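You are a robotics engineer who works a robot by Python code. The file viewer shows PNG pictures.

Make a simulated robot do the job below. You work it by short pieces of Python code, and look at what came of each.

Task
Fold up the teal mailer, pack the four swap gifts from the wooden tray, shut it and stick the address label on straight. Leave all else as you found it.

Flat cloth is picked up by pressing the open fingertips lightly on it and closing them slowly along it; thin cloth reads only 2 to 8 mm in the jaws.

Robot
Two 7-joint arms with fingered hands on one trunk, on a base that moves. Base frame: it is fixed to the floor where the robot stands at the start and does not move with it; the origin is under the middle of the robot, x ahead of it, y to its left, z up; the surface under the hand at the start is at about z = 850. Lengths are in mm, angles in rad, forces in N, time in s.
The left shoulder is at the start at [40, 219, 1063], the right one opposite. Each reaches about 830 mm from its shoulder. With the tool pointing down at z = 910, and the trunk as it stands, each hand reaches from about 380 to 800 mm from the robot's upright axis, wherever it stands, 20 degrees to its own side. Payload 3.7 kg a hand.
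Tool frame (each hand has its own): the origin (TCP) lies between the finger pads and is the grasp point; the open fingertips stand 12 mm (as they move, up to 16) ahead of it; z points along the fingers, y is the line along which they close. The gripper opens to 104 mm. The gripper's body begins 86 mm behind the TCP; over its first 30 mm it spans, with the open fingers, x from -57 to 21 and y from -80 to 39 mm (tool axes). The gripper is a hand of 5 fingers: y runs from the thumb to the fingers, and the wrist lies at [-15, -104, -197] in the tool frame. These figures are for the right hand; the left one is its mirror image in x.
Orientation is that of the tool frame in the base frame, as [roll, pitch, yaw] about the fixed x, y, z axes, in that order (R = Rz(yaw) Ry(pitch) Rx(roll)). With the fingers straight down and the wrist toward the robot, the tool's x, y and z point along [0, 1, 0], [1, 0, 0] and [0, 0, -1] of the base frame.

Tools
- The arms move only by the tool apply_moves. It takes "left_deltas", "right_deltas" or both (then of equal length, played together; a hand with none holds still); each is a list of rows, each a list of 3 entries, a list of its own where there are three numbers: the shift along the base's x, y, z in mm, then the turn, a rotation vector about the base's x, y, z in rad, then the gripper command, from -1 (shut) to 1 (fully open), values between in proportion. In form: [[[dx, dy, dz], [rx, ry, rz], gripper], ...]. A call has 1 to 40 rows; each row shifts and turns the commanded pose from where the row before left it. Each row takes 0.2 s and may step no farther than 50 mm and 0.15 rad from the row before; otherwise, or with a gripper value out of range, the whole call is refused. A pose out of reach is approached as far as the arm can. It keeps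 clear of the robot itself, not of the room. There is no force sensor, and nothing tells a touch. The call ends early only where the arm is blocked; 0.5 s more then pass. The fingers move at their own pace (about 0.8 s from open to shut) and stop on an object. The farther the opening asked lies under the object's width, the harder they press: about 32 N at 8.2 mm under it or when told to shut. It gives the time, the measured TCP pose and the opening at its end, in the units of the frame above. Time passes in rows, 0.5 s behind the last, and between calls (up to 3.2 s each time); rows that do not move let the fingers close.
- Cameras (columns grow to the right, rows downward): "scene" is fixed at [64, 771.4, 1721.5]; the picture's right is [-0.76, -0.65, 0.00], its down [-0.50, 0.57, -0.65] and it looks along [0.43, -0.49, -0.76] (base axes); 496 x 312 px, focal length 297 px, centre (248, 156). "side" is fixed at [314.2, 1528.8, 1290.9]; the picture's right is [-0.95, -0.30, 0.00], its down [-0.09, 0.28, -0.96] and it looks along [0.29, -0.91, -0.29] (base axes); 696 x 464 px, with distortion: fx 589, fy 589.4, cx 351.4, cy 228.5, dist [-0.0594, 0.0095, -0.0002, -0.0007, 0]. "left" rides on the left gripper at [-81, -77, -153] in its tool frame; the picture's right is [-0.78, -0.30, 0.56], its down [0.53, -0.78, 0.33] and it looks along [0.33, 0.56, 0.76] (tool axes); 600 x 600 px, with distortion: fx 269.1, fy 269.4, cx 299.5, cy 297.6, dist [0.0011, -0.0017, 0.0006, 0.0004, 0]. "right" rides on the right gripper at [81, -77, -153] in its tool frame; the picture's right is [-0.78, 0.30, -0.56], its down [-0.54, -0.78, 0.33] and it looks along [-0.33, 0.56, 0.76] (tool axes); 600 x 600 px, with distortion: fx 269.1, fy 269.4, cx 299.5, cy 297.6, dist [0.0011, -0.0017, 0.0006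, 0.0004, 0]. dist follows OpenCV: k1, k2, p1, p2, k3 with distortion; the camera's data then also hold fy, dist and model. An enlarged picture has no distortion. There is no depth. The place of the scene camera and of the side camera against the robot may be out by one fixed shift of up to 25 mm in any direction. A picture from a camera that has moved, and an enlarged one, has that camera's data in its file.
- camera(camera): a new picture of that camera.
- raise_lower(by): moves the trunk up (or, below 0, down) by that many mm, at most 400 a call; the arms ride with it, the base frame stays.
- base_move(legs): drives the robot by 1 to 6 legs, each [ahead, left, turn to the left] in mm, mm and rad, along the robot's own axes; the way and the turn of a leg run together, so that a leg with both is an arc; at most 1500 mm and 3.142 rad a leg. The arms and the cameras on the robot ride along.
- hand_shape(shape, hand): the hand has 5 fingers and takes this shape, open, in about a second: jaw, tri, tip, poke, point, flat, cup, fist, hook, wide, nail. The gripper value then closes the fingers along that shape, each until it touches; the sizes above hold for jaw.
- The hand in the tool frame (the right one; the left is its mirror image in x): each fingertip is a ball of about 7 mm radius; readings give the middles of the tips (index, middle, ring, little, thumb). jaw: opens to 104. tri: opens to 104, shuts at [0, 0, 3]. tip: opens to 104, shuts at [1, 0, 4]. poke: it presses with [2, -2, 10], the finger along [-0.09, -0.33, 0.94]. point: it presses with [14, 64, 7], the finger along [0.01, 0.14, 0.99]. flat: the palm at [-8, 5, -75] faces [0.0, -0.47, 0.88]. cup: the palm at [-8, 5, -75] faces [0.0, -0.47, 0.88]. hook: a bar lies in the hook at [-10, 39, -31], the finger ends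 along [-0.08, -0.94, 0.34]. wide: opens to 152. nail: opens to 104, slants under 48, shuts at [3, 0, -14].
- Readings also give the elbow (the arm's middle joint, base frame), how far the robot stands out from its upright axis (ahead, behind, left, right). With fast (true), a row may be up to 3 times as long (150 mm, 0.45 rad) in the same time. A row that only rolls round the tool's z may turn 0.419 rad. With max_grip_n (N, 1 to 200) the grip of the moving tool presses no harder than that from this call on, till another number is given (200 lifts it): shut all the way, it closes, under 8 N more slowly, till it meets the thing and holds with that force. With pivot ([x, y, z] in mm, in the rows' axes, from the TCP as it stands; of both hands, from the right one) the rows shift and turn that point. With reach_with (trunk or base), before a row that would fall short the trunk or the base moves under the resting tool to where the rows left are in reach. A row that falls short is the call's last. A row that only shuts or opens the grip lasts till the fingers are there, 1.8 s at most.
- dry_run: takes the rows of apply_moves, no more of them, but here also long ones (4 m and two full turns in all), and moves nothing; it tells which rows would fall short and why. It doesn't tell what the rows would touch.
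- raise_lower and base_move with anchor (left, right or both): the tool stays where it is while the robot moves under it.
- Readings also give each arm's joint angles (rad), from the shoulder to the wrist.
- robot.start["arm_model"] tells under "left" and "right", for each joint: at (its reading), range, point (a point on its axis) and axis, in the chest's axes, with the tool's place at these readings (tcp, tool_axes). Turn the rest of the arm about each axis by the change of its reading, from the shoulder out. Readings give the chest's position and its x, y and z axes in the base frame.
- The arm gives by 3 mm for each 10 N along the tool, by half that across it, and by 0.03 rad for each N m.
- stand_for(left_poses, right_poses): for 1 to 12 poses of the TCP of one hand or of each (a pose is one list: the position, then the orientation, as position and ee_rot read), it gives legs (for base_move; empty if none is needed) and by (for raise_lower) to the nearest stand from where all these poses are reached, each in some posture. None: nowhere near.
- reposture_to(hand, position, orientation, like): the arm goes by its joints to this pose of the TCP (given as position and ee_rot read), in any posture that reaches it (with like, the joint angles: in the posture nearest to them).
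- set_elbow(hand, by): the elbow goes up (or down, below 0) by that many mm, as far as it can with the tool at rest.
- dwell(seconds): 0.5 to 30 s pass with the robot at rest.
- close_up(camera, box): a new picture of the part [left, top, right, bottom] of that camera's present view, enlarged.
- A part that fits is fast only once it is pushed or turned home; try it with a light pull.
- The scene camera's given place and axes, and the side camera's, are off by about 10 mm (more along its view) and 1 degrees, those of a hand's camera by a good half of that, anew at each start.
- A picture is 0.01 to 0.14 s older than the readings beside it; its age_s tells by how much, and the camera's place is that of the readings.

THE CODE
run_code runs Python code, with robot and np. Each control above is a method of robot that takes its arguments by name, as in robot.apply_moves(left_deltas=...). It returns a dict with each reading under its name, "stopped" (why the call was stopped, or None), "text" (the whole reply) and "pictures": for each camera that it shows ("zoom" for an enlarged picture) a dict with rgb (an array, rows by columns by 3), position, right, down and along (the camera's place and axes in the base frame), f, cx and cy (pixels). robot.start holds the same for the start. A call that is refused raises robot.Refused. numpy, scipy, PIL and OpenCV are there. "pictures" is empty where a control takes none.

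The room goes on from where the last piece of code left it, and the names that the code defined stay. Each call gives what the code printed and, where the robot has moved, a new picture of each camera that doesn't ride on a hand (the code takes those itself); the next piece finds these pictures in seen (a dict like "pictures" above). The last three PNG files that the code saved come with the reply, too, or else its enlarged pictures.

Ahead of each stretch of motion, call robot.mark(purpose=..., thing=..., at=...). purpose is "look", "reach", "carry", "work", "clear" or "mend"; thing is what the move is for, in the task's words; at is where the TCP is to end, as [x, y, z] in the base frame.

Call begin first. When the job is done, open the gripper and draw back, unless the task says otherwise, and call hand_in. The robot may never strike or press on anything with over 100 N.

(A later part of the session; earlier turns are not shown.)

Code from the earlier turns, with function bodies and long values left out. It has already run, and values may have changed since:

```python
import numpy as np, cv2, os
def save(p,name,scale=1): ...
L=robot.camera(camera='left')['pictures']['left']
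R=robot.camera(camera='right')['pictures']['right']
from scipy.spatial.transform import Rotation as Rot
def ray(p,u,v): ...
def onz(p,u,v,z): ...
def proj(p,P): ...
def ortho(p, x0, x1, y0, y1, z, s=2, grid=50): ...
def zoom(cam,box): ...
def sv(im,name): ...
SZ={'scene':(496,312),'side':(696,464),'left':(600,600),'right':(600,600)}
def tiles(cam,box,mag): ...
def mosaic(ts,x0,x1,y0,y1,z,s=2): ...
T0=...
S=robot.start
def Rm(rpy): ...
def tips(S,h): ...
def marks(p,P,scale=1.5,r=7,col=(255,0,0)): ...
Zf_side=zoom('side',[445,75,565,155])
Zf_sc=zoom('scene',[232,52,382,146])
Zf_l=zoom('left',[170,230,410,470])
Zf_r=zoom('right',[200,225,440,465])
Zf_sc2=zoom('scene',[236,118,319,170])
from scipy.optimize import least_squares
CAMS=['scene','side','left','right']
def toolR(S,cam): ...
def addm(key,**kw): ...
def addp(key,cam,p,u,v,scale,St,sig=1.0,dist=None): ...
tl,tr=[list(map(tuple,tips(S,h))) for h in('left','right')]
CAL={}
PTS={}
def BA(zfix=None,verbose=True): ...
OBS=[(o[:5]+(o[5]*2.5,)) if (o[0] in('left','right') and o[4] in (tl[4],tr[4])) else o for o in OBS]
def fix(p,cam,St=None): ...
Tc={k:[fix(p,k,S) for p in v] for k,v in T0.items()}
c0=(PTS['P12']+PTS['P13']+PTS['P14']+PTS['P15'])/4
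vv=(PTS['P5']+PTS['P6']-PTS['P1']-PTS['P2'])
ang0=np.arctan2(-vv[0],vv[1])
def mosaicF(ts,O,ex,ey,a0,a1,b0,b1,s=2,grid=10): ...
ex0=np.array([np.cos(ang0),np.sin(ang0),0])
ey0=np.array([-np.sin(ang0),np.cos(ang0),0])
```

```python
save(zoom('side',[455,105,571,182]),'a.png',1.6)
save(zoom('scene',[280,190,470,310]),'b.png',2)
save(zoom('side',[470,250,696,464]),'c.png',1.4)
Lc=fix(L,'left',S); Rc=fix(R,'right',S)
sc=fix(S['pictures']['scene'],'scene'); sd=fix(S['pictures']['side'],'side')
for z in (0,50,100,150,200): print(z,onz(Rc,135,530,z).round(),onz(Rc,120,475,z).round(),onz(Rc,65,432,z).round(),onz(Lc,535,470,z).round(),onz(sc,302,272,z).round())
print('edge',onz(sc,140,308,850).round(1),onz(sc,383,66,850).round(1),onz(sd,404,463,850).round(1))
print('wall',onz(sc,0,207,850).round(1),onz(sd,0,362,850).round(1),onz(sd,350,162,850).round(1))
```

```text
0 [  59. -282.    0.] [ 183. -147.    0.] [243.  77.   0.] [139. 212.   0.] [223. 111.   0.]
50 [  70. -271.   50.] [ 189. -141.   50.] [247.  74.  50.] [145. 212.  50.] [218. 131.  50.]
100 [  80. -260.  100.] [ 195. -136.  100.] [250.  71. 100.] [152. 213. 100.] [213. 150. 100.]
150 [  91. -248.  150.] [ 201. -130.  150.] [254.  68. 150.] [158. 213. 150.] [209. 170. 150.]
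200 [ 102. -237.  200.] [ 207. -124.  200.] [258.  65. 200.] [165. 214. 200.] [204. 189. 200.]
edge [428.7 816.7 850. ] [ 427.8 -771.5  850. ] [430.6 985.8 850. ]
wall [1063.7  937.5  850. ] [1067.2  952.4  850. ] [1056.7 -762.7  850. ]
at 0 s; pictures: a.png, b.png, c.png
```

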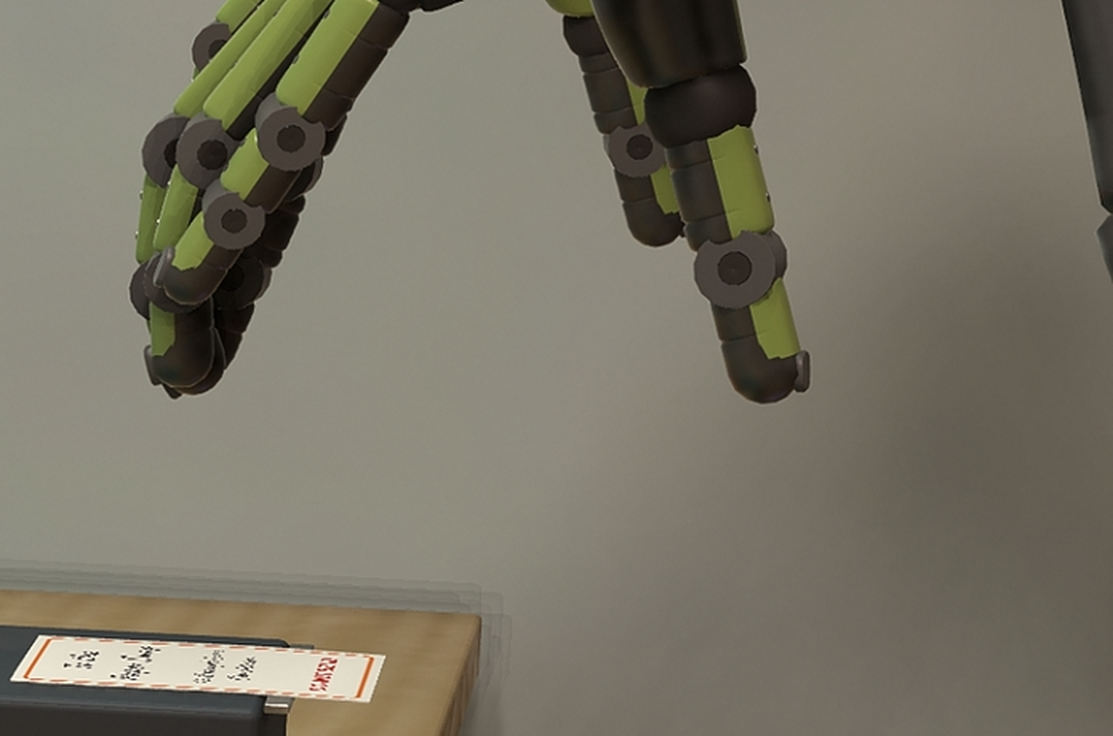

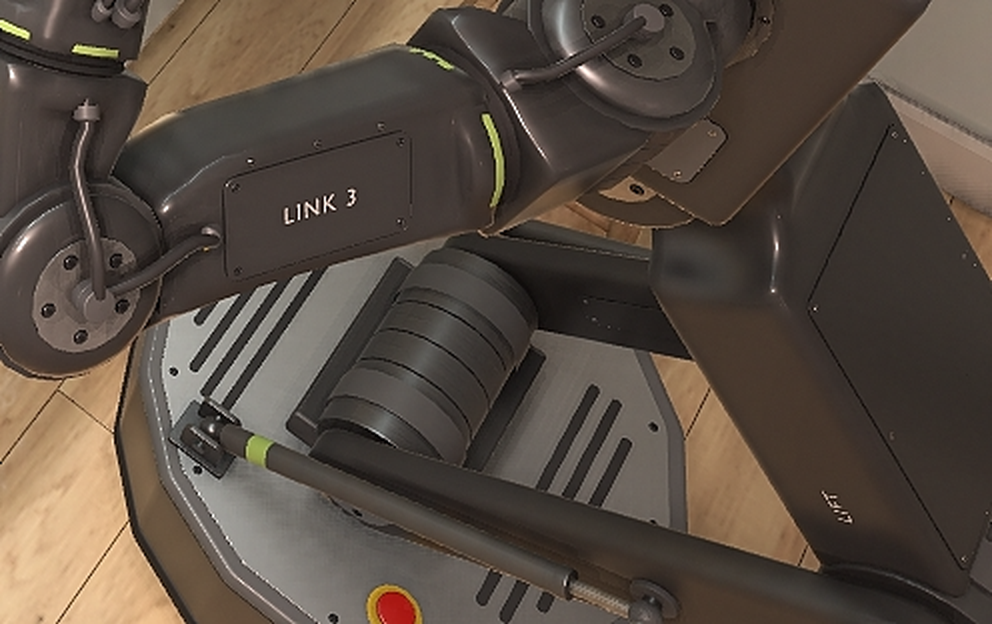

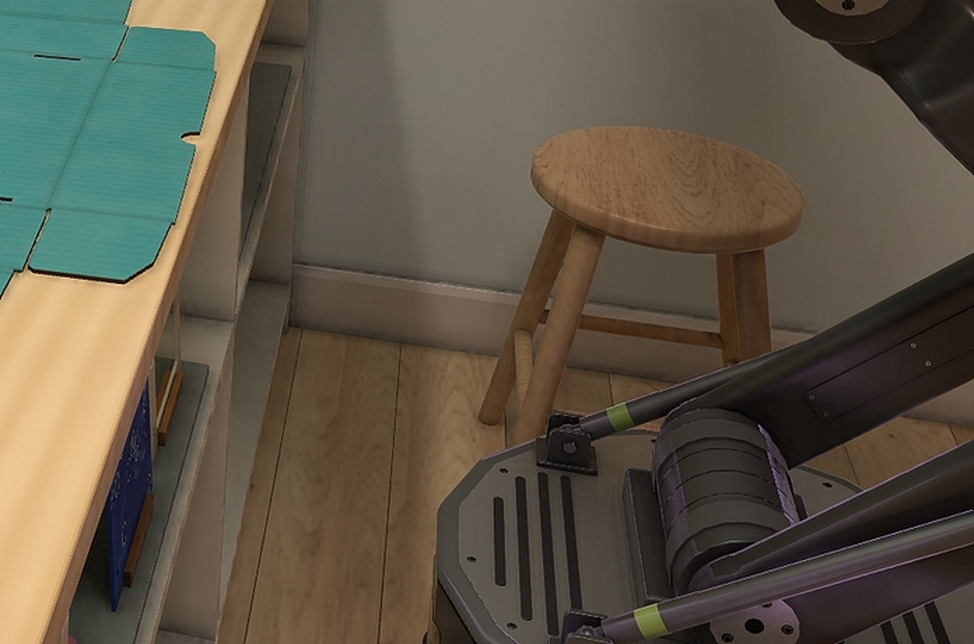

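```python
lib=r'''
import numpy as np, cv2
from scipy.spatial.transform import Rotation as Rot, Slerp
A_=np.array
def rv(v): return Rot.from_rotvec(np.array(v,float)).as_matrix()
def RX(d): return rv([np.radians(d),0,0])
def RY(d): return rv([0,np.radians(d),0])
def RZ(d): return rv([0,0,np.radians(d)])
R0=np.array([[0,1,0],[1,0,0],[0,0,-1.]])
def ori(yaw,tilt=0,side=0):
    # yaw about z; tilt>0: wrist goes down (fingers point to the finger side); side: roll about the closing line
    return RZ(yaw)@RY(-tilt)@RX(side)@R0
def rod(w,t):
    K=np.array([[0,-w[2],w[1]],[w[2],0,-w[0]],[-w[1],w[0],0]]); return np.eye(3)+np.sin(t)*K+(1-np.cos(t))*K@K
class Arm:
    def __init__(s,m):
        s.at=A_(m['at']); s.rg=A_(m['range']); s.p=A_(m['point'],float); s.w=A_(m['axis'],float); s.w/=np.linalg.norm(s.w,axis=1)[:,None]
        s.tcp=A_(m['tcp'],float); s.T=A_(m['tool_axes'],float).T
    def fk(s,q):
        R=np.eye(3); t=np.zeros(3); P=[];W=[]
        for i in range(7):
            P.append(R@s.p[i]+t); W.append(R@s.w[i]); Ri=rod(s.w[i],q[i]-s.at[i]); t=t+R@(s.p[i]-Ri@s.p[i]); R=R@Ri
        return R@s.tcp+t,R@s.T,A_(P),A_(W)
    def ik(s,p,R,q0,it=60,ns=0.05):
        q=A_(q0,float); mid=s.rg.mean(1); hw=(s.rg[:,1]-s.rg[:,0])/2
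        for k in range(it):
            x,Rx,P,W=s.fk(q); e=np.concatenate([(p-x)/300,Rot.from_matrix(R@Rx.T).as_rotvec()])
            J=np.vstack([np.cross(W,x-P).T/300,W.T]); Ji=J.T@np.linalg.inv(J@J.T+1e-4*np.eye(6))
            u=(q-mid)/hw; dq=Ji@e+(np.eye(7)-Ji@J)@(-ns*u**7*3*(k<it-8))
            n=np.abs(dq).max(); dq*=min(1,0.3/max(n,1e-9)); q=np.clip(q+dq,s.rg[:,0],s.rg[:,1])
        x,Rx,P,W=s.fk(q)
        return q,np.linalg.norm(p-x),np.linalg.norm(Rot.from_matrix(R@Rx.T).as_rotvec()),P
def handcaps(h,g,tipsread=None):
    # capsules in the tool frame, jaw shape; g from -1 to 1
    u=(g+1)/2; L=lambda a,b:A_(a,float)*(1-u)+A_(b,float)*u
    tp=[L([6,7,4],[6,59,3]),L([-11,7,4],[-11,59,4]),L([-27,8,0],[-28,60,0]),L([-42,10,-12],[-43,57,-19]),L([0,-8,3],[0,-59,2])]
    if tipsread is not None:
        tp=[A_(t,float)*([-1,1,1] if h=='left' else [1,1,1]) for t in tipsread]
    mcp=[A_([8,22,-87.]),A_([-11,26,-92.]),A_([-28,23,-87.]),A_([-44,14,-82.])]; C=[]
    for i,n in enumerate(['index','middle','ring','little']):
        m,t=mcp[i],tp[i]; d=t-m; dn=A_([0,d[2],-d[1]]); dn/=np.linalg.norm(dn)
        pip=m+d*0.52+dn*[4,12,11,2][i]
        C+=[(n,t,pip,8.),(n+'P',pip,m,9.5),(n+'M',m,A_([m[0]*0.8-3,-45,-128.]),15.)]
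    t=tp[4]; b=A_([0,-36,-95.]); m=b+(t-b)*0.42
    C+=[('thumb',t,m,8.5),('thumbB',m+(b-m)*0.3,b,16.),('heel',A_([-2,-42,-112.]),A_([-35,-42,-112.]),20.),
        ('flange',A_([-15,-68,-149.]),A_([-15,-90,-178.]),36.),('wrist',A_([-15,-104,-197.]),A_([-15,-104,-197.]),58.),('cam',A_([86,-86,-165.]),A_([86,-86,-165.]),26.)]
    if h=='left': C=[(n,a*[-1,1,1],b*[-1,1,1],r) for n,a,b,r in C]
    return C
def worldcaps(h,p,R,g,tipsread=None): return [(n,p+R@a,p+R@b,r) for n,a,b,r in handcaps(h,g,tipsread)]
# box model: flat outlines (a,b), parent, hinge point, hinge axis (positive folds up)
PAN={'floor':(None,None,None,[(-81.4,-125.7),(81.4,-125.7),(81.4,125.7),(-81.4,125.7)]),
 'front':('floor',(-81.4,0),(0,1),[(-81.4,-122.6),(-156.4,-122.6),(-156.4,122.6),(-81.4,122.6)]),
 'back':('floor',(81.4,0),(0,-1),[(81.4,-122.6),(156.4,-122.6),(156.4,122.6),(81.4,122.6)]),
 'lid':('back',(156.4,0),(0,-1),[(156.4,-114.5),(315.4,-114.5),(315.4,114.5),(156.4,114.5)]),
 'tuck':('lid',(315.4,0),(0,-1),[(315.4,-109.5),(366,-109.5),(379,-104),(384.3,-90),(384.3,90),(379,104),(366,109.5),(315.4,109.5)])}
for n,s in(('L',1),('R',-1)):
    f=lambda pts:[(a,b*s) for a,b in pts]
    PAN['fe'+n]=('front',(0,122.6*s),(s,0),f([(-84.5,122.6),(-84.5,196),(-89,200),(-138.5,200),(-151,175),(-154,122.6)]))
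    PAN['be'+n]=('back',(0,122.6*s),(s,0),f([(84.5,122.6),(84.5,196),(89,200),(138.5,200),(151,175),(154,122.6)]))
    PAN['out'+n]=('floor',(0,125.7*s),(s,0),f([(-83,125.7),(-83,200.8),(83,200.8),(83,125.7)]))
    PAN['sp'+n]=('out'+n,(0,200.8*s),(s,0),f([(-79,200.8),(-79,207.6),(79,207.6),(79,200.8)]))
    PAN['in'+n]=('sp'+n,(0,207.6*s),(s,0),f([(-79,207.6),(-76,280.6),(-58,280.6),(-57,283.7),(-29,283.7),(-28,280.6),(28,280.6),(29,283.7),(57,283.7),(58,280.6),(76,280.6),(79,207.6)]))
    PAN['fl'+n]=('lid',(0,114.5*s),(s,0),f([(159.5,114.5),(161,124),(166,135),(176,147),(198,165),(225,180),(286,180),(309,114.5)]))
def boxT(B,ang):
    # B=(origin at the mid-plane, R); returns for each panel (R,t) that maps flat (a,b,0) to the world
    T={'floor':(B[1],A_(B[0],float))}
    for n,(par,hp,ax,_) in PAN.items():
        if par is None: continue
        Rp,tp=T[par]; Ri=rod(A_([ax[0],ax[1],0.]),np.radians(ang.get(n,0))); h=A_([hp[0],hp[1],0.])
        T[n]=(Rp@Ri,tp+Rp@(h-Ri@h))
    return T
def bp(T,n,a,b,c=0): return T[n][0]@A_([a,b,c],float)+T[n][1]
def polys(T): return {n:A_([bp(T,n,a,b) for a,b in PAN[n][3]]) for n in PAN}
def dpanel(T,n,P):
    Q=(P-T[n][1])@T[n][0]; V=A_(PAN[n][3],float); W=np.roll(V,-1,0); E=W-V; D=Q[:,None,:2]-V[None]
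    t=np.clip((D*E).sum(2)/(E*E).sum(1),0,1); d=np.linalg.norm(D-t[...,None]*E,axis=2).min(1)
    y=Q[:,1:2]; x=Q[:,0:1]
    with np.errstate(all='ignore'): cr=((V[:,1]>y)!=(W[:,1]>y))&(x<E[:,0]*(y-V[:,1])/E[:,1]+V[:,0])
    d[cr.sum(1)%2==1]=0
    return np.hypot(d,np.maximum(np.abs(Q[:,2])-1.5,0))
def clear(C,T,ZT=850,XE=429,lim=6):
    out=[]
    for n,a,b,r in C:
        P=a+(b-a)*np.linspace(0,1,24)[:,None]
        for k in PAN:
            d=dpanel(T,k,P).min()-r
            if d<lim: out.append((round(d,1),n,k))
        d=(np.hypot(np.maximum(XE-P[:,0],0),np.maximum(P[:,2]-ZT,0))).min()-r
        if d<lim: out.append((round(d,1),n,'table'))
    return sorted(out)
def capdist(C1,C2):
    best=(1e9,)
    for n,a,b,r in C1:
        P=a+(b-a)*np.linspace(0,1,8)[:,None]
        for m,c,d,s in C2:
            Q=c+(d-c)*np.linspace(0,1,8)[:,None]; x=np.linalg.norm(P[:,None]-Q[None],axis=2).min()-r-s
            if x<best[0]: best=(round(x,1),n,m)
    return best
'''
open('lib.py','w').write(lib); exec(lib)
ARM={h:Arm(S['arm_model'][h]) for h in('left','right')}
def drawcaps(p,C,scale=1,im=None,col=(255,0,0)):
    if im is None: im=cv2.resize(p['rgb'],None,fx=scale,fy=scale,interpolation=cv2.INTER_CUBIC)
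    for n,a,b,r in C:
        pts=[]
        for q in(a,b):
            d=(q-p['position'])@p['along']
            if d<20: break
            c=(proj(p,q)[0]+.5)*scale-.5; rr=r*p['f']/d*scale
            pts+=[c+rr*A_([np.cos(t),np.sin(t)]) for t in np.linspace(0,6.28,20)]
        else: cv2.polylines(im,[cv2.convexHull(A_(pts).astype(np.int32))],True,col,1)
    return im
def pose(St,h): return A_(St[h+'_position'],float),Rm(St[h+'_ee_rot'])
z=fix(zoom('side',[450,5,630,160]),'side'); sv(drawcaps(z,worldcaps('left',*pose(S,'left'),1),2),'a.png')
z=fix(zoom('scene',[230,10,420,170]),'scene'); sv(drawcaps(z,worldcaps('left',*pose(S,'left'),1)+worldcaps('right',*pose(S,'right'),1),3),'b.png')
```

```text
at 0 s; pictures: a.png, b.png
```

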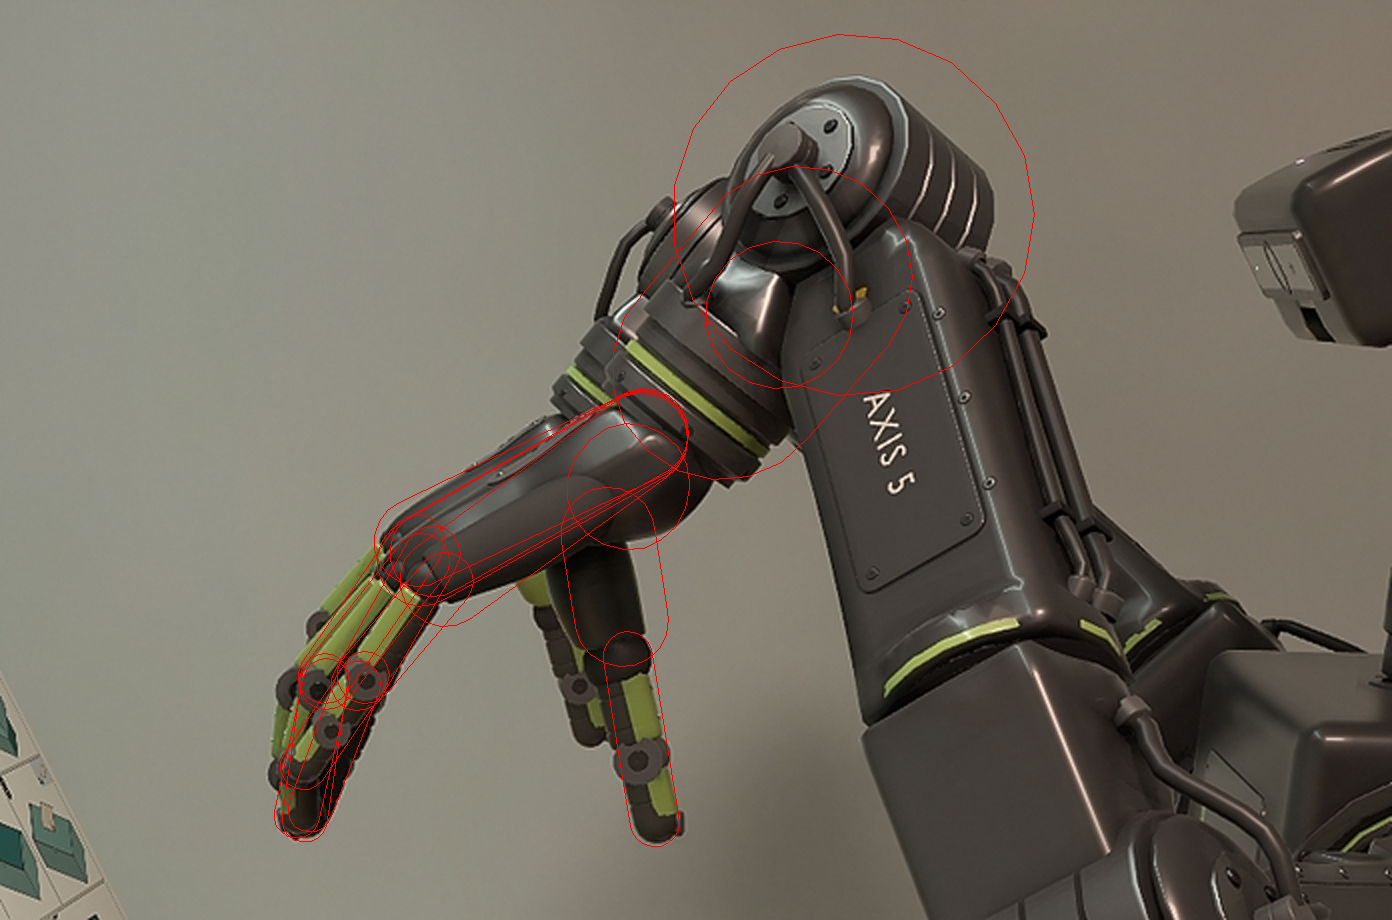

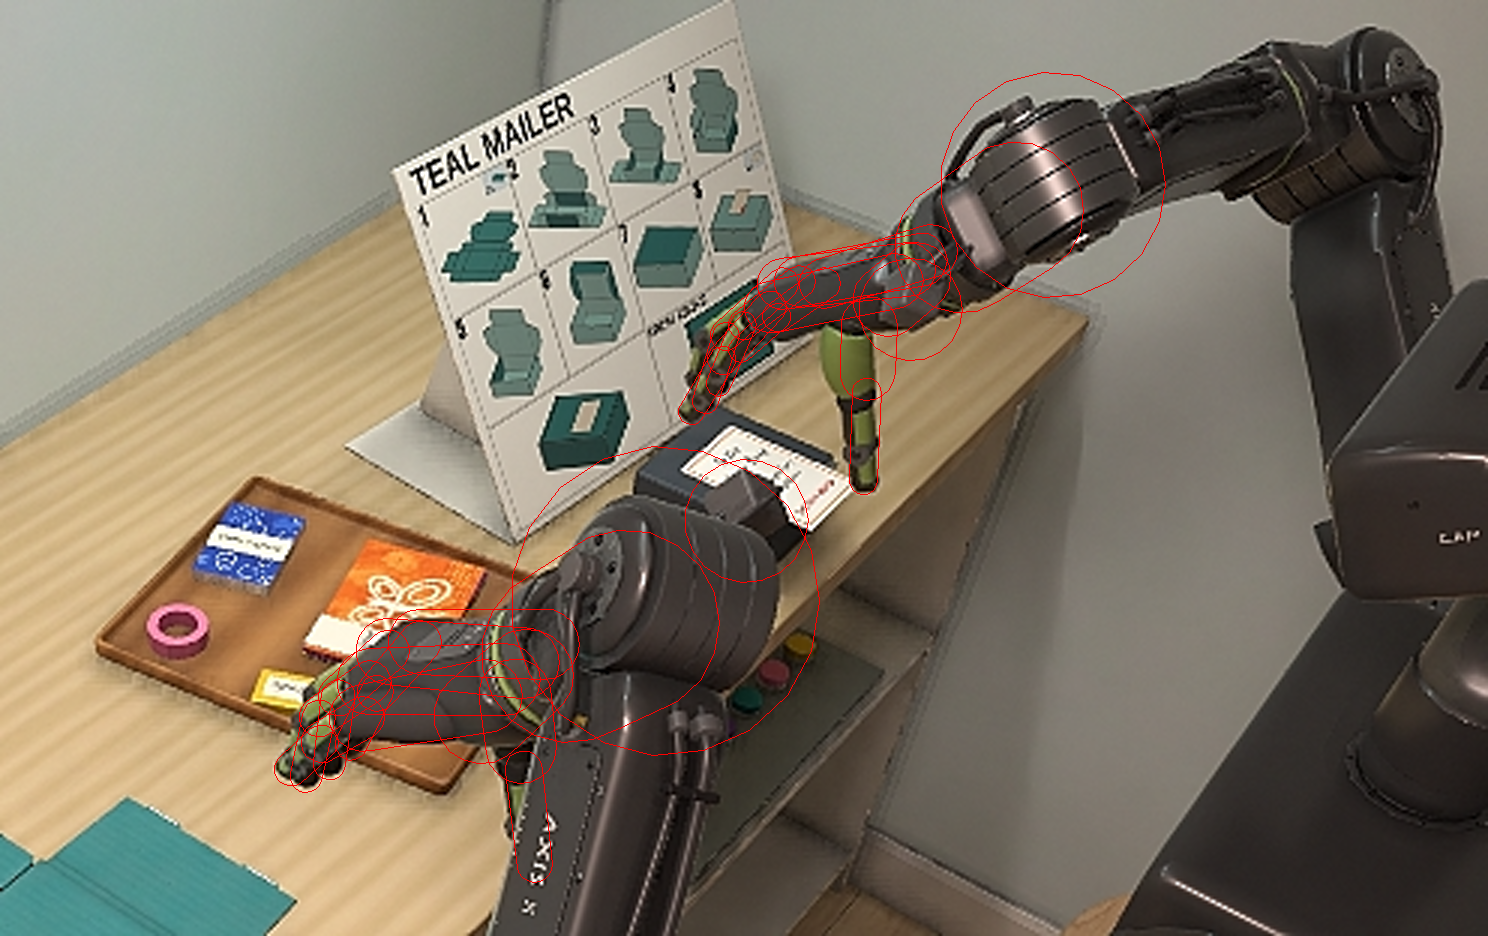

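```python
np.set_printoptions(precision=2,suppress=True,linewidth=160)
print('head',[ (lambda o,d:(o+d*(100-o[1])/d[1]).round())(*ray(sd,u,v)) for u,v in [(632,38),(645,62),(625,130),(628,230)]])
def tcp_for(h,R,g,which,P):
    i={'index':0,'middle':3,'ring':6,'little':9,'thumb':12}[which]
    return A_(P,float)-R@handcaps(h,g)[i][1]
def scan(h,poses,chest,q0=None,name=''):
    q=ARM[h].at.copy() if q0 is None else q0; out=[]
    for p,R in poses:
        q,e,er,P=ARM[h].ik(p-chest,R,q); out.append(q)
        print(name,h[0],p.round(),'q',q,'err %.0f %.2f'%(e,er),'elbow',(P[3]+chest).round(),'wrist',(P[5]+chest).round())
    return q
XC,YC=475,514
for ch in (A_([30,514,1100.]),):
    R=ori(-35); p=tcp_for('left',R,0,'thumb',[XC-70,YC+70,860]); piv=A_([431,0,850.])
    scan('left',[(p+[125,0,0],R),(p,R),(piv+RY(-15)@(p-piv),RY(-15)@R)],ch,name='hold')
    for psi in(60,75):
      Rr=ori(psi-180,-65); h0=A_([XC+81.4,0,851.5]); P0=A_([XC+205,YC-150,851.5-9])
      ps=[(A_([550,YC-280,1000.]),ori(-60,-30))]
      for th in(10,40,70,90,115):
        Rk=RY(-max(0,th-10)*0.6)@Rr; ps.append((tcp_for('right',Rk,1,'middle',h0+RY(-th)@(P0-h0)),Rk))
      scan('right',ps,ch,name='lid%d'%psi)
for ch in (A_([30,514,1100.]),A_([-80,514,1100.])):
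  for yaw in(30,60):
    R=ori(yaw,40); scan('right',[(tcp_for('right',R,-.3,'thumb',[XC-148,YC-60,835]),R)],ch,name='front%d'%yaw)
  R=ori(90,40); scan('right',[(tcp_for('right',R,-.3,'thumb',[XC-65,YC-270,835]),R),(A_([XC,YC-122,890.]),ori(90))],ch,name='side')
```

```text
head [array([ 137.,  100., 1324.]), array([ 105.,  100., 1275.]), array([ 130.,  100., 1126.]), array([ 96., 100., 895.])]
hold l [557. 565. 862.] q [ 1.2   0.56 -1.21  1.74  0.98 -1.2   0.51] err 0 0.00 elbow [ 332.  884. 1007.] wrist [ 480.  637. 1060.]
hold l [432. 565. 862.] q [ 1.2   0.7  -1.32  2.23  0.86 -1.32  0.88] err 0 0.00 elbow [ 308.  923. 1013.] wrist [ 356.  637. 1060.]
hold l [429. 565. 862.] q [ 1.14  0.73 -1.42  2.39  0.46 -1.34  0.99] err 0 0.00 elbow [ 298.  929. 1000.] wrist [ 304.  637. 1033.]
lid60 r [ 550.  234. 1000.] q [ 2.    0.8  -1.85  1.4   1.73 -1.66  1.6 ] err 0 0.00 elbow [ 285.   80. 1193.] wrist [ 541.  219. 1223.]
lid60 r [700. 377. 919.] q [ 1.57  0.54 -1.59  1.03  1.86 -1.15  2.52] err 0 0.00 elbow [ 351.  148. 1101.] wrist [ 619.  268. 1097.]
lid60 r [659. 377. 983.] q [ 1.55  0.8  -1.46  1.57  1.49 -0.98  2.81] err 0 0.00 elbow [ 304.   80. 1098.] wrist [ 528.  268. 1127.]
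lid60 r [ 591.  377. 1021.] q [ 0.72  0.54 -0.32  2.04  0.82 -1.47  2.65] err 0 0.00 elbow [265. 135. 907.] wrist [ 421.  268. 1118.]
lid60 r [ 538.  377. 1027.] q [ 0.44  0.23 -0.02  2.31  0.58 -1.56  2.33] err 0 0.00 elbow [218. 221. 829.] wrist [ 352.  268. 1086.]
lid60 r [ 472.  377. 1010.] q [ 0.03  0.13  0.07  2.51  0.56 -1.2   2.06] err 4 0.01 elbow [ 99. 251. 787.] wrist [ 279.  267. 1018.]
lid75 r [ 550.  234. 1000.] q [ 2.    0.8  -1.85  1.4   1.73 -1.66  1.6 ] err 0 0.00 elbow [ 285.   80. 1193.] wrist [ 541.  219. 1223.]
lid75 r [696. 382. 919.] q [ 1.52  0.44 -1.45  0.79  1.88 -1.34  2.13] err 0 0.00 elbow [ 364.  176. 1088.] wrist [ 646.  256. 1097.]
lid75 r [655. 382. 982.] q [ 1.54  0.76 -1.41  1.43  1.66 -1.08  2.4 ] err 0 0.00 elbow [ 313.   91. 1097.] wrist [ 553.  256. 1136.]
lid75 r [ 588.  382. 1019.] q [ 1.29  0.97 -1.11  1.94  1.24 -1.01  2.64] err 0 0.00 elbow [ 257.   42. 1056.] wrist [ 443.  256. 1134.]
lid75 r [ 535.  382. 1024.] q [ 0.67  0.82 -0.42  2.24  0.91 -1.23  2.53] err 0 0.00 elbow [221.  68. 937.] wrist [ 370.  256. 1106.]
lid75 r [ 470.  382. 1007.] q [ 0.14  0.49 -0.03  2.5   0.65 -1.19  2.14] err 0 0.00 elbow [127. 144. 826.] wrist [ 289.  256. 1044.]
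front30 r [343. 463. 854.] q [ 0.77  0.92 -1.79  2.51 -0.73 -1.24  1.46] err 45 0.11 elbow [211.  54. 948.] wrist [188. 344. 913.]
front60 r [336. 470. 854.] q [ 0.88  1.18 -1.64  2.47 -0.63 -0.32  1.55] err 0 0.00 elbow [ 175.    8. 1012.] wrist [246. 283. 938.]
side r [410. 262. 854.] q [ 0.53  1.22 -0.77  1.58  2.65 -1.28 -1.71] err 0 0.00 elbow [ 144.    1. 1001.] wrist [425.  55. 938.]
side r [475. 392. 890.] q [ 1.22  0.8  -1.13  1.75  1.77 -1.29 -0.71] err 0 0.00 elbow [ 292.   79. 1028.] wrist [ 490.  288. 1087.]
front30 r [343. 463. 854.] q [ 1.05  0.89 -1.72  2.35 -0.45 -0.99  1.6 ] err 0 0.00 elbow [144.  59. 992.] wrist [171. 347. 938.]
front60 r [336. 470. 854.] q [ 1.01  1.04 -1.52  2.14 -0.23 -0.1   1.34] err 0 0.00 elbow [ 111.   31. 1006.] wrist [246. 283. 938.]
side r [410. 262. 854.] q [ 0.78  0.8  -0.61  1.05  2.3  -1.58 -1.57] err 0 0.00 elbow [132.  75. 948.] wrist [425.  55. 938.]
side r [475. 392. 890.] q [ 1.31  0.52 -1.11  1.17  1.77 -1.42 -1.  ] err 0 0.00 elbow [ 235.  151. 1036.] wrist [ 490.  288. 1087.]
at 0 s; pictures: none, as the robot has not moved
```

```python
lib2=r'''
H2=('left','right')
CMD={}; Q={'left':[],'right':[]}; ST={}
def upd(r):
    global ST
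    ST={k:v for k,v in r.items() if k!='pictures'}
def rebase(hs=H2):
    for h in hs:
        p,R=pose(ST,h); CMD[h]=(p,R,CMD[h][2] if h in CMD else 1.)
def last(h): return Q[h][-1] if Q[h] else CMD[h]
def seg(h,p=None,R=None,g=None,v=45,w=0.14,n=None,d=None):
    p0,Ra,g0=last(h)
    if d is not None: p=p0+A_(d,float)
    p=p0 if p is None else A_(p,float); R=Ra if R is None else R; g=g0 if g is None else g
    r=Rot.from_matrix(R@Ra.T).as_rotvec()
    if n is None: n=max(1,int(np.ceil(max(np.linalg.norm(p-p0)/v,np.linalg.norm(r)/w)-1e-6)))
    for i in range(1,n+1): Q[h].append((p0+(p-p0)*i/n,rv(r*i/n)@Ra,g0+(g-g0)*i/n))
def curve(h,wps,v=45,w=0.14,rad=0.35,vend=None):
    # rounded path through (p,R,g) waypoints, resampled by the step limits
    W=[last(h)]
    for p,R,g in wps: W.append((W[-1][0] if p is None else A_(p,float),W[-1][1] if R is None else R,W[-1][2] if g is None else g))
    def mix(a,b,t): return (a[0]+(b[0]-a[0])*t,rv(Rot.from_matrix(b[1]@a[1].T).as_rotvec()*t)@a[1],a[2]+(b[2]-a[2])*t)
    D=[W[0]]
    for i in range(1,len(W)):
        if i<len(W)-1:
            l0=np.linalg.norm(W[i][0]-W[i-1][0])+1e-6; l1=np.linalg.norm(W[i+1][0]-W[i][0])+1e-6; l=rad*min(l0,l1)
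            a=mix(W[i],W[i-1],l/l0); b=mix(W[i],W[i+1],l/l1); s=D[-1]
            D+=[mix(s,a,t) for t in np.linspace(0,1,21)[1:]]
            D+=[mix(mix(a,W[i],t),mix(W[i],b,t),t) for t in np.linspace(0,1,11)[1:]]
        else:
            s=D[-1]; D+=[mix(s,W[i],t) for t in np.linspace(0,1,21)[1:]]
    c=[0]
    for a,b in zip(D[:-1],D[1:]):
        vv=v if vend is None else min(v,vend+0.6*np.linalg.norm(b[0]-W[-1][0]))
        c.append(c[-1]+max(np.linalg.norm(b[0]-a[0])/vv,Rot.from_matrix(b[1]@a[1].T).magnitude()/w,1e-6))
    n=max(1,int(np.ceil(c[-1])))
    for k in range(1,n+1):
        u=np.interp(c[-1]*k/n,c,np.arange(len(c))); i=min(int(u),len(D)-2); Q[h].append(mix(D[i],D[i+1],u-i))
def hold(h,n): Q[h].extend([last(h)]*n)
def sync():
    n=max(len(Q[h]) for h in H2)
    for h in H2: hold(h,n-len(Q[h]))
def clearq():
    for h in H2: Q[h].clear()
def rows(h,start,L):
    out=[]; a=start
    for b in L:
        out.append([(b[0]-a[0]).round(3).tolist(),Rot.from_matrix(b[1]@a[1].T).as_rotvec().round(5).tolist(),float(np.clip(round(b[2],4),-1,1))]); a=b
    return out
def report():
    for h in H2:
        p,R=pose(ST,h); e=Rot.from_matrix(R@CMD[h][1].T).as_rotvec()
        print(h[0],'at',p,'off',(p-CMD[h][0]).round(1),np.degrees(e).round(1),'w',ST[h+'_gripper_width'],'q',A_(ST[h+'_joint angles']),'elb',ST[h+'_elbow'])
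    print('t',ST['time_s'],'stopped',ST['stopped'],'chest',ST['chest position'])
def dry():
    hs=[h for h in H2 if Q[h]]
    if len(hs)==2: sync()
    r=robot.dry_run(**{h+'_deltas':rows(h,CMD[h],Q[h][:40]) for h in hs}); print(len(Q[hs[0]]),'rows:',r['text'][:900]); return r
def play(quiet=False,**kw):
    hs=[h for h in H2 if Q[h]]
    if len(hs)==2: sync()
    try:
        while Q[hs[0]]:
            ch={h:Q[h][:40] for h in hs}
            r=robot.apply_moves(**{h+'_deltas':rows(h,CMD[h],ch[h]) for h in hs},**kw); upd(r)
            for h in hs: CMD[h]=ch[h][-1]; del Q[h][:40]
            if r['stopped']: print('STOPPED',r['text']); break
    finally: clearq()
    if not quiet: report()
    return r
def mark(purpose,thing,at=None,h=None):
    if at is None: at=last(h)[0]
    robot.mark(purpose=purpose,thing=thing,at=[round(float(x),1) for x in at])
def pic(cam): return fix(robot.camera(camera=cam)['pictures'][cam],cam,ST)
def zm(cam,box): return fix(zoom(cam,box),cam,ST)
def zat(cam,P,mag):
    base=pic(cam) if cam in H2 else {'scene':sc,'side':sd}[cam]
    c=proj(base['raw'],[base['raw']['position']+sum(base['raw'][a]*((A_(P,float)-base['position'])@base[a]) for a in('right','down','along'))])[0]
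    W,H=SZ[cam]; w,h=W/mag,H/mag; x=np.clip(c[0]-w/2,0,W-w); y=np.clip(c[1]-h/2,0,H-h)
    return zm(cam,[x,y,x+w,y+h])
def drawbox(p,T,scale=1,im=None,col=(255,255,0),only=None):
    if im is None: im=cv2.resize(p['rgb'],None,fx=scale,fy=scale,interpolation=cv2.INTER_CUBIC)
    for n,V in polys(T).items():
        if only and n not in only: continue
        if ((V-p['position'])@p['along']).min()<15: continue
        cv2.polylines(im,[(((proj(p,V)+.5)*scale-.5)*16).astype(np.int32)],True,col,1,cv2.LINE_AA,4)
    return im
def ikcheck(h,every=3):
    q=A_(ST[h+'_joint angles'],float); ch=A_(ST['chest position'],float); Rc=A_(ST['chest axes'],float).T
    for i,(p,R,g) in enumerate(Q[h]):
        q,e,er,P=ARM[h].ik(Rc.T@(p-ch),Rc.T@R,q,it=25,ns=0.03)
        if i%every==0 or i==len(Q[h])-1 or e>2: print(i,p.round(),q,'err %.0f %.2f'%(e,er),'elb',(Rc@P[3]+ch).round(),'wr',(Rc@P[5]+ch).round())
'''
open('lib2.py','w').write(lib2); exec(lib2)
robot.mark(purpose='reach',thing='teal mailer',at=[385,820,1119])
r=robot.base_move(legs=[[5,514,0.002]]); upd(r); print(r['text']); rebase()
```

```text
time_s: 3.6
left_position: [380.5, 815.7, 1119.7]
left_ee_rot: [-3.142, 0.004, 1.583]
left_gripper_width: 104.1
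left_shape: jaw
left_fingertips: [[-6.2, 57.9, 3.0], [11.0, 59.2, 4.2], [27.5, 59.4, 0.1], [42.7, 57.0, -19.1], [-0.8, -58.6, 1.7]]
left_joint angles: [1.707, 1.105, -0.723, 2.004, 1.522, -2.009, 0.794]
left_elbow: [190.0, 1002.6, 1097.1]
right_position: [419.9, 420.2, 1101.5]
right_ee_rot: [-3.139, 0.003, 1.583]
right_gripper_width: 103.5
right_shape: jaw
right_fingertips: [[6.1, 57.8, 2.8], [-10.5, 58.3, 4.6], [-27.7, 59.1, 0.3], [-43.3, 57.0, -18.9], [0.1, -58.6, 1.9]]
right_joint angles: [2.311, 0.609, -1.599, 1.941, 1.653, -1.569, 1.33]
right_elbow: [248.5, 124.5, 1243.9]
trunk travel left (down, up): [-300.0, 171.0]
robot x, y, heading: [1.3, 504.9, 0.01]
stands out: [493.0, 399.0, 575.0, 444.0]
chest position: [3.8, 505.9, 1063.2]
chest axes: [[0.9999, 0.0115, -0.001], [-0.0115, 0.9999, -0.0014], [0.001, 0.0014, 1.0]]
at 4 s; pictures: scene, side
```

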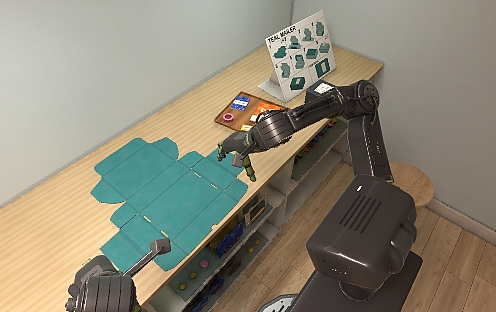

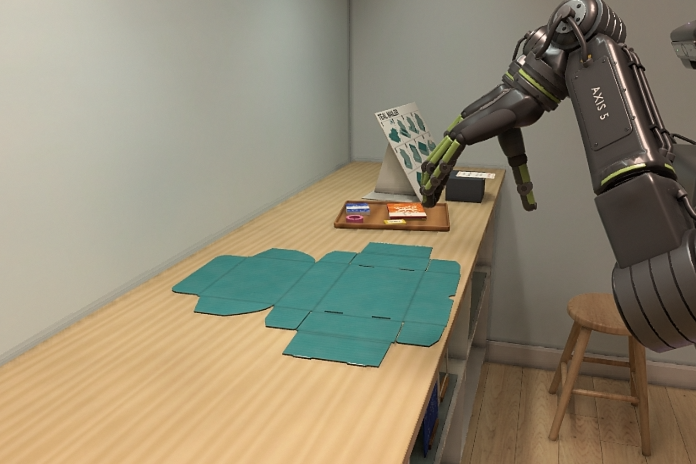

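```python
S1=dict(ST)
B0=(A_([c0[0],c0[1],851.3]),RZ(np.degrees(ang0))); Tb=boxT((B0[0]+[0,0,1.4],B0[1]),{})
zl=zm('left',[250,60,600,410]); zr=zm('right',[20,100,370,450])
sv(np.hstack([drawbox(zl,Tb,1.5),drawbox(zr,Tb,1.5)]),'a.png')
Zs1=zm('side',[405,130,555,230]); sv(marks(Zs1,tips(ST,'right'),2),'b.png')
save(zoom('scene',[285,52,363,101]),'c.png',2.4)
```

```text
at 4 s; pictures: a.png, b.png, c.png
```

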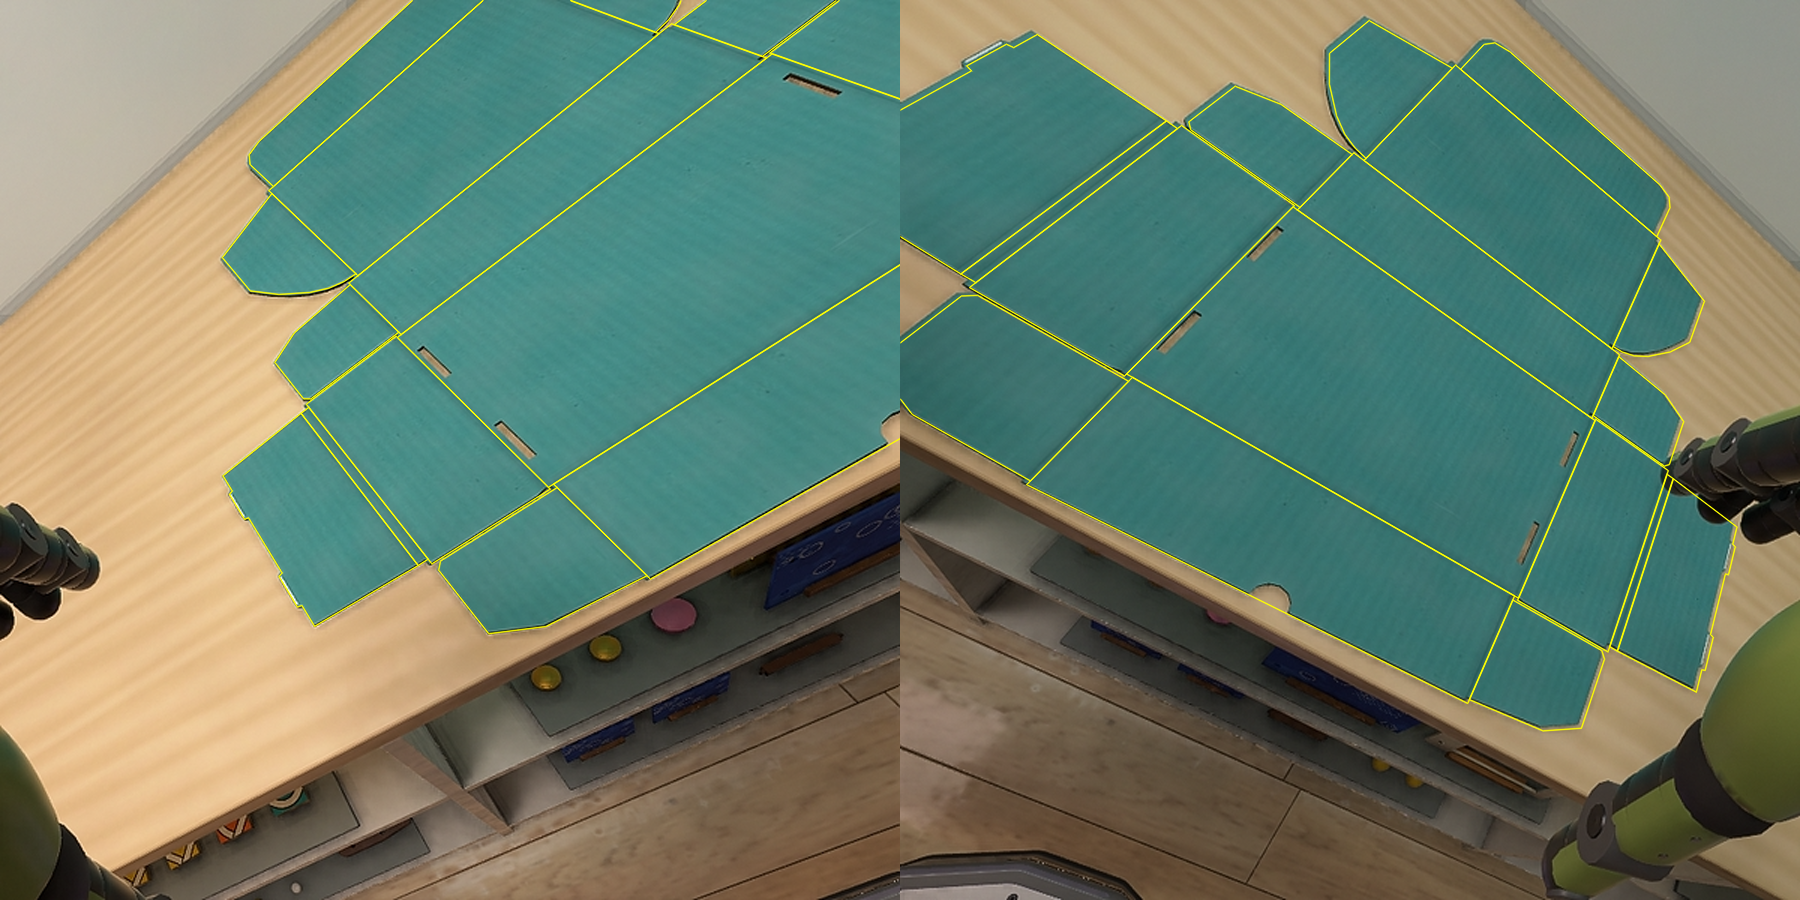

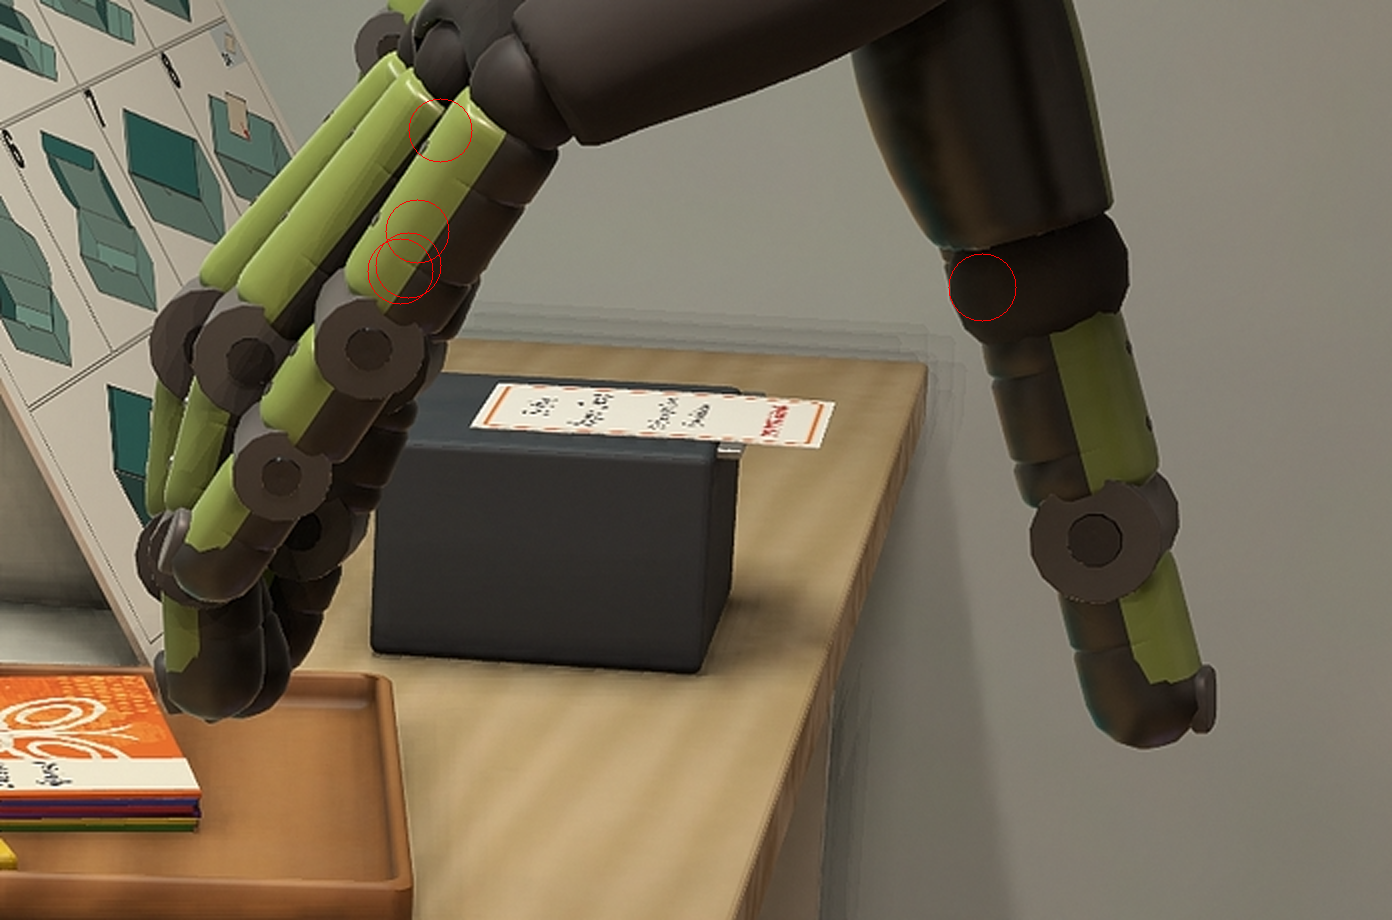

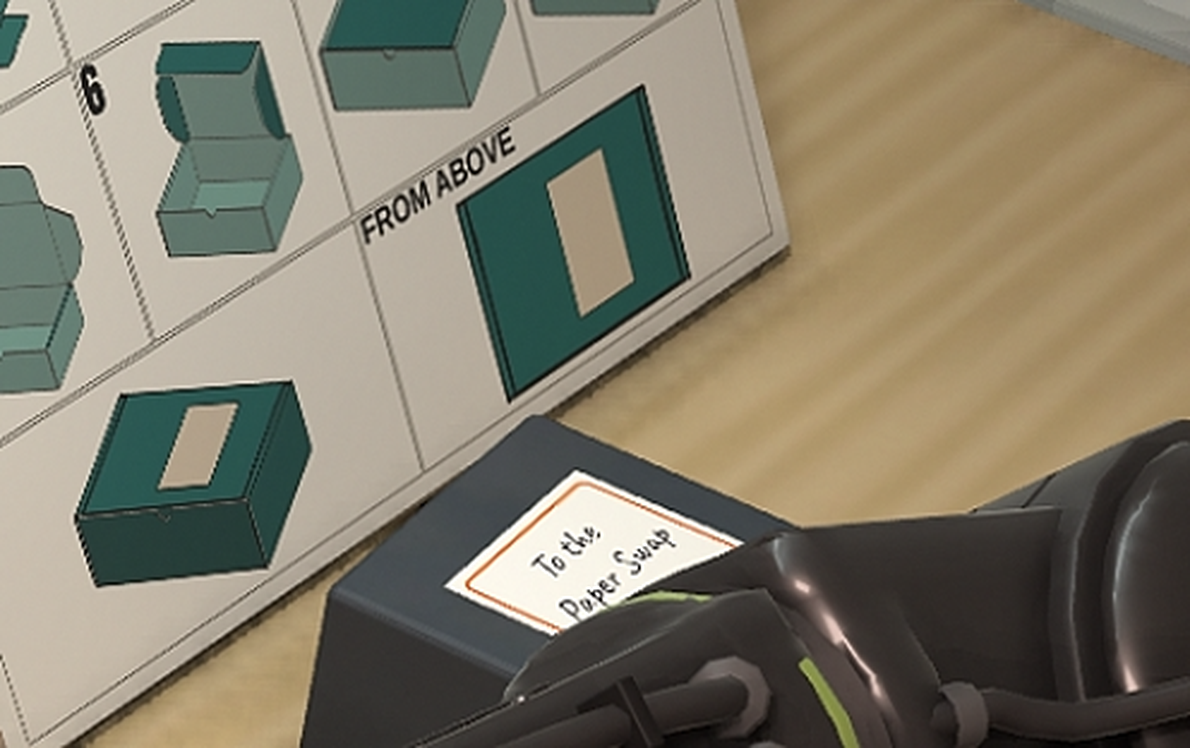

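```python
CARD=zm('scene',[285,52,363,101])
XC,YC=475.,514.
Rh=RZ(np.degrees(ang0))@ori(-35); Tb0=boxT(B0,{})
pL=tcp_for('left',Rh,0,'thumb',bp(Tb0,'floor',-68,70)); pL[2]=853+16+10
Rr=ori(-115,-65); pR=tcp_for('right',Rr,1,'middle',[XC+185,YC-235,905])
def plan1():
    clearq()
    curve('left',[(pL+[-10,30,90],Rh,0),(pL,Rh,0)],vend=20)
    curve('right',[(A_([560,270,1060.]),ori(-55,-30),1),(pR,Rr,1)],vend=25)
plan1(); ikcheck('left'); ikcheck('right'); dry()
print([capdist(worldcaps('left',*a),worldcaps('right',*b))[0] for a,b in zip(Q['left'],Q['right'])])
clearq()
```

```text
0 [ 403.  785. 1099.] [ 1.82  1.12 -0.98  2.02  1.55 -1.81  0.79] err 0 0.00 elb [ 183. 1004. 1112.] wr [ 300.  808. 1296.]
3 [ 471.  695. 1038.] [ 1.82  0.93 -1.3   1.94  1.47 -1.47  0.72] err 0 0.00 elb [ 234.  970. 1120.] wr [ 376.  741. 1235.]
6 [538. 605. 975.] [ 1.7   0.66 -1.4   1.7   1.4  -1.24  0.52] err 0 0.00 elb [ 297.  907. 1101.] wr [ 457.  671. 1172.]
9 [557. 563. 879.] [ 1.53  0.55 -1.47  1.63  1.21 -1.08  0.56] err 0 0.00 elb [ 318.  878. 1054.] wr [ 478.  632. 1076.]
0 [ 437.  402. 1096.] [ 2.3   0.62 -1.65  1.87  1.68 -1.58  1.35] err 0 0.00 elb [ 248.  120. 1243.] wr [ 344.  391. 1299.]
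3 [ 489.  347. 1081.] [ 2.26  0.63 -1.79  1.6   1.75 -1.64  1.4 ] err 0 0.00 elb [ 256.  117. 1231.] wr [ 430.  344. 1297.]
6 [ 540.  294. 1065.] [ 2.18  0.58 -1.88  1.23  1.84 -1.72  1.42] err 0 0.00 elb [ 276.  131. 1217.] wr [ 517.  284. 1287.]
9 [ 585.  277. 1038.] [ 2.04  0.53 -1.85  0.92  1.92 -1.73  1.56] err 0 0.00 elb [ 302.  144. 1187.] wr [ 573.  232. 1257.]
12 [ 626.  283. 1005.] [ 1.89  0.54 -1.72  0.81  1.95 -1.64  1.83] err 0 0.00 elb [ 315.  142. 1149.] wr [ 596.  200. 1211.]
15 [666. 291. 971.] [ 1.73  0.57 -1.57  0.79  1.95 -1.48  2.13] err 0 0.00 elb [ 321.  135. 1109.] wr [ 607.  181. 1157.]
16 [679. 294. 960.] [ 1.68  0.58 -1.52  0.79  1.94 -1.41  2.23] err 0 0.00 elb [ 322.  132. 1096.] wr [ 608.  178. 1138.]
17 rows: every row is in reach
left fingertips at the last pose, as now bent (base frame): [[602.0, 525.0, 877.0], [612.0, 539.0, 876.0], [622.0, 553.0, 880.0], [628.0, 567.0, 899.0], [507.0, 594.0, 878.0]]
right fingertips at the last pose, as now bent (base frame): [[674.0, 269.0, 907.0], [659.0, 277.0, 906.0], [642.0, 281.0, 907.0], [622.0, 272.0, 917.0], [689.0, 316.0, 1013.0]]
[np.float64(171.0), np.float64(173.8), np.float64(183.0), np.float64(197.1), np.float64(214.6), np.float64(234.1), np.float64(226.0), np.float64(216.0), np.float64(214.2), np.float64(218.3), np.float64(220.8), np.float64(218.3), np.float64(217.9), np.float64(219.8), np.float64(223.7), np.float64(229.3), np.float64(236.5)]
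at 4 s; pictures: scene, side, 081_zoom.png
```

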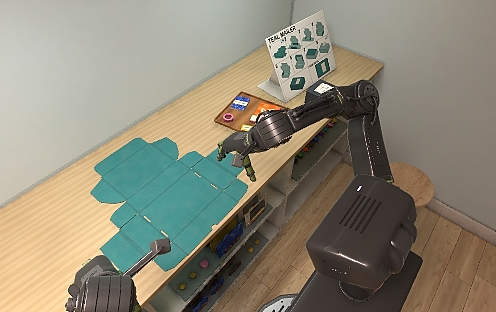

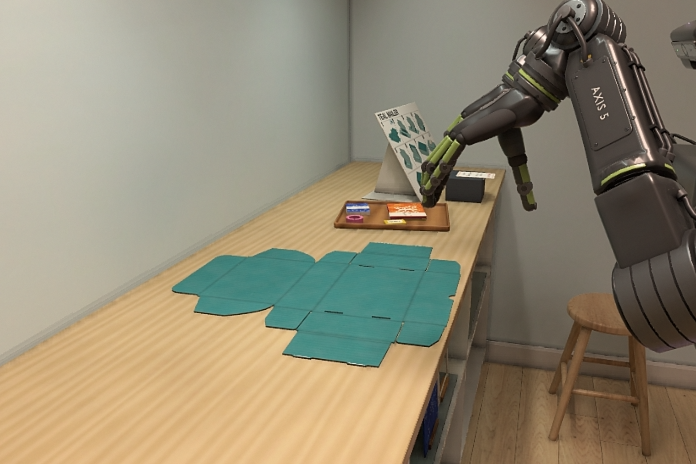

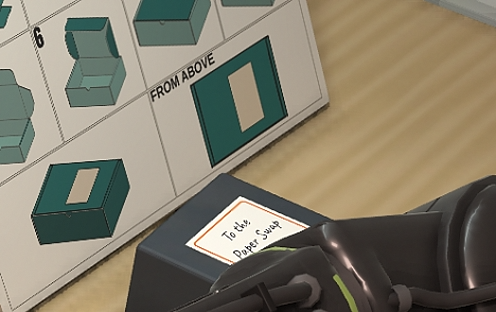

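```python
plan1(); mark('reach','teal mailer',h='left'); play()
print(ST['left_fingertips']); print(tips(ST,'left'))
def look(P=None,mag=3,T=None,cams=('side','scene'),caps=False):
    ims=[]
    for c in cams:
        z=zat(c,P,mag if c not in H2 else max(1,mag/2)) if not (c in H2 and mag<=2) else pic(c); s=900/z['rgb'].shape[1] if c not in H2 else 1.3
        im=cv2.resize(z['rgb'],None,fx=s,fy=s,interpolation=cv2.INTER_CUBIC)
        if T is not None: drawbox(z,T,s,im)
        if caps:
            for h in H2: drawcaps(z,worldcaps(h,*pose(ST,h),CMD[h][2],ST[h+'_fingertips']),s,im)
        ims.append(im); LZ[c]=(z,s)
    Hh=max(i.shape[0] for i in ims)
    return np.hstack([np.pad(i,((0,Hh-i.shape[0]),(0,0),(0,0))) for i in ims])
LZ={}
sv(look([560,570,900],4,caps=True),'a.png')
sv(look(None,1,Tb,('left','right')),'b.png')
```

```text
l at [558.6 560.1 878.2] off [ 1.1 -3.  -0.8] [0.3 0.1 0.2] w 52.1 q [ 1.34  0.51 -1.2   1.64  1.08 -1.26  0.48] elb [317.5, 862.9, 1003.9]
r at [679.4 291.7 961.8] off [ 0.4 -2.   1.6] [ 0.1  0.3 -0.2] w 103.6 q [ 1.75  0.58 -1.67  0.81  2.06 -1.37  2.22] elb [318.9, 129.8, 1109.5]
t 8.2 stopped None chest [5.1, 503.5, 1063.5]
[[-5.4, 33.0, 3.7], [10.8, 33.1, 2.5], [26.7, 33.9, -0.5], [42.5, 36.2, -12.2], [-0.6, -33.2, 3.1]]
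[[583.45 537.74 874.37]
 [592.28 551.32 875.61]
 [601.55 564.25 878.66]
 [612.04 576.25 890.4 ]
 [530.33 577.55 875.22]]
at 8 s; pictures: scene, side, a.png, b.png
```

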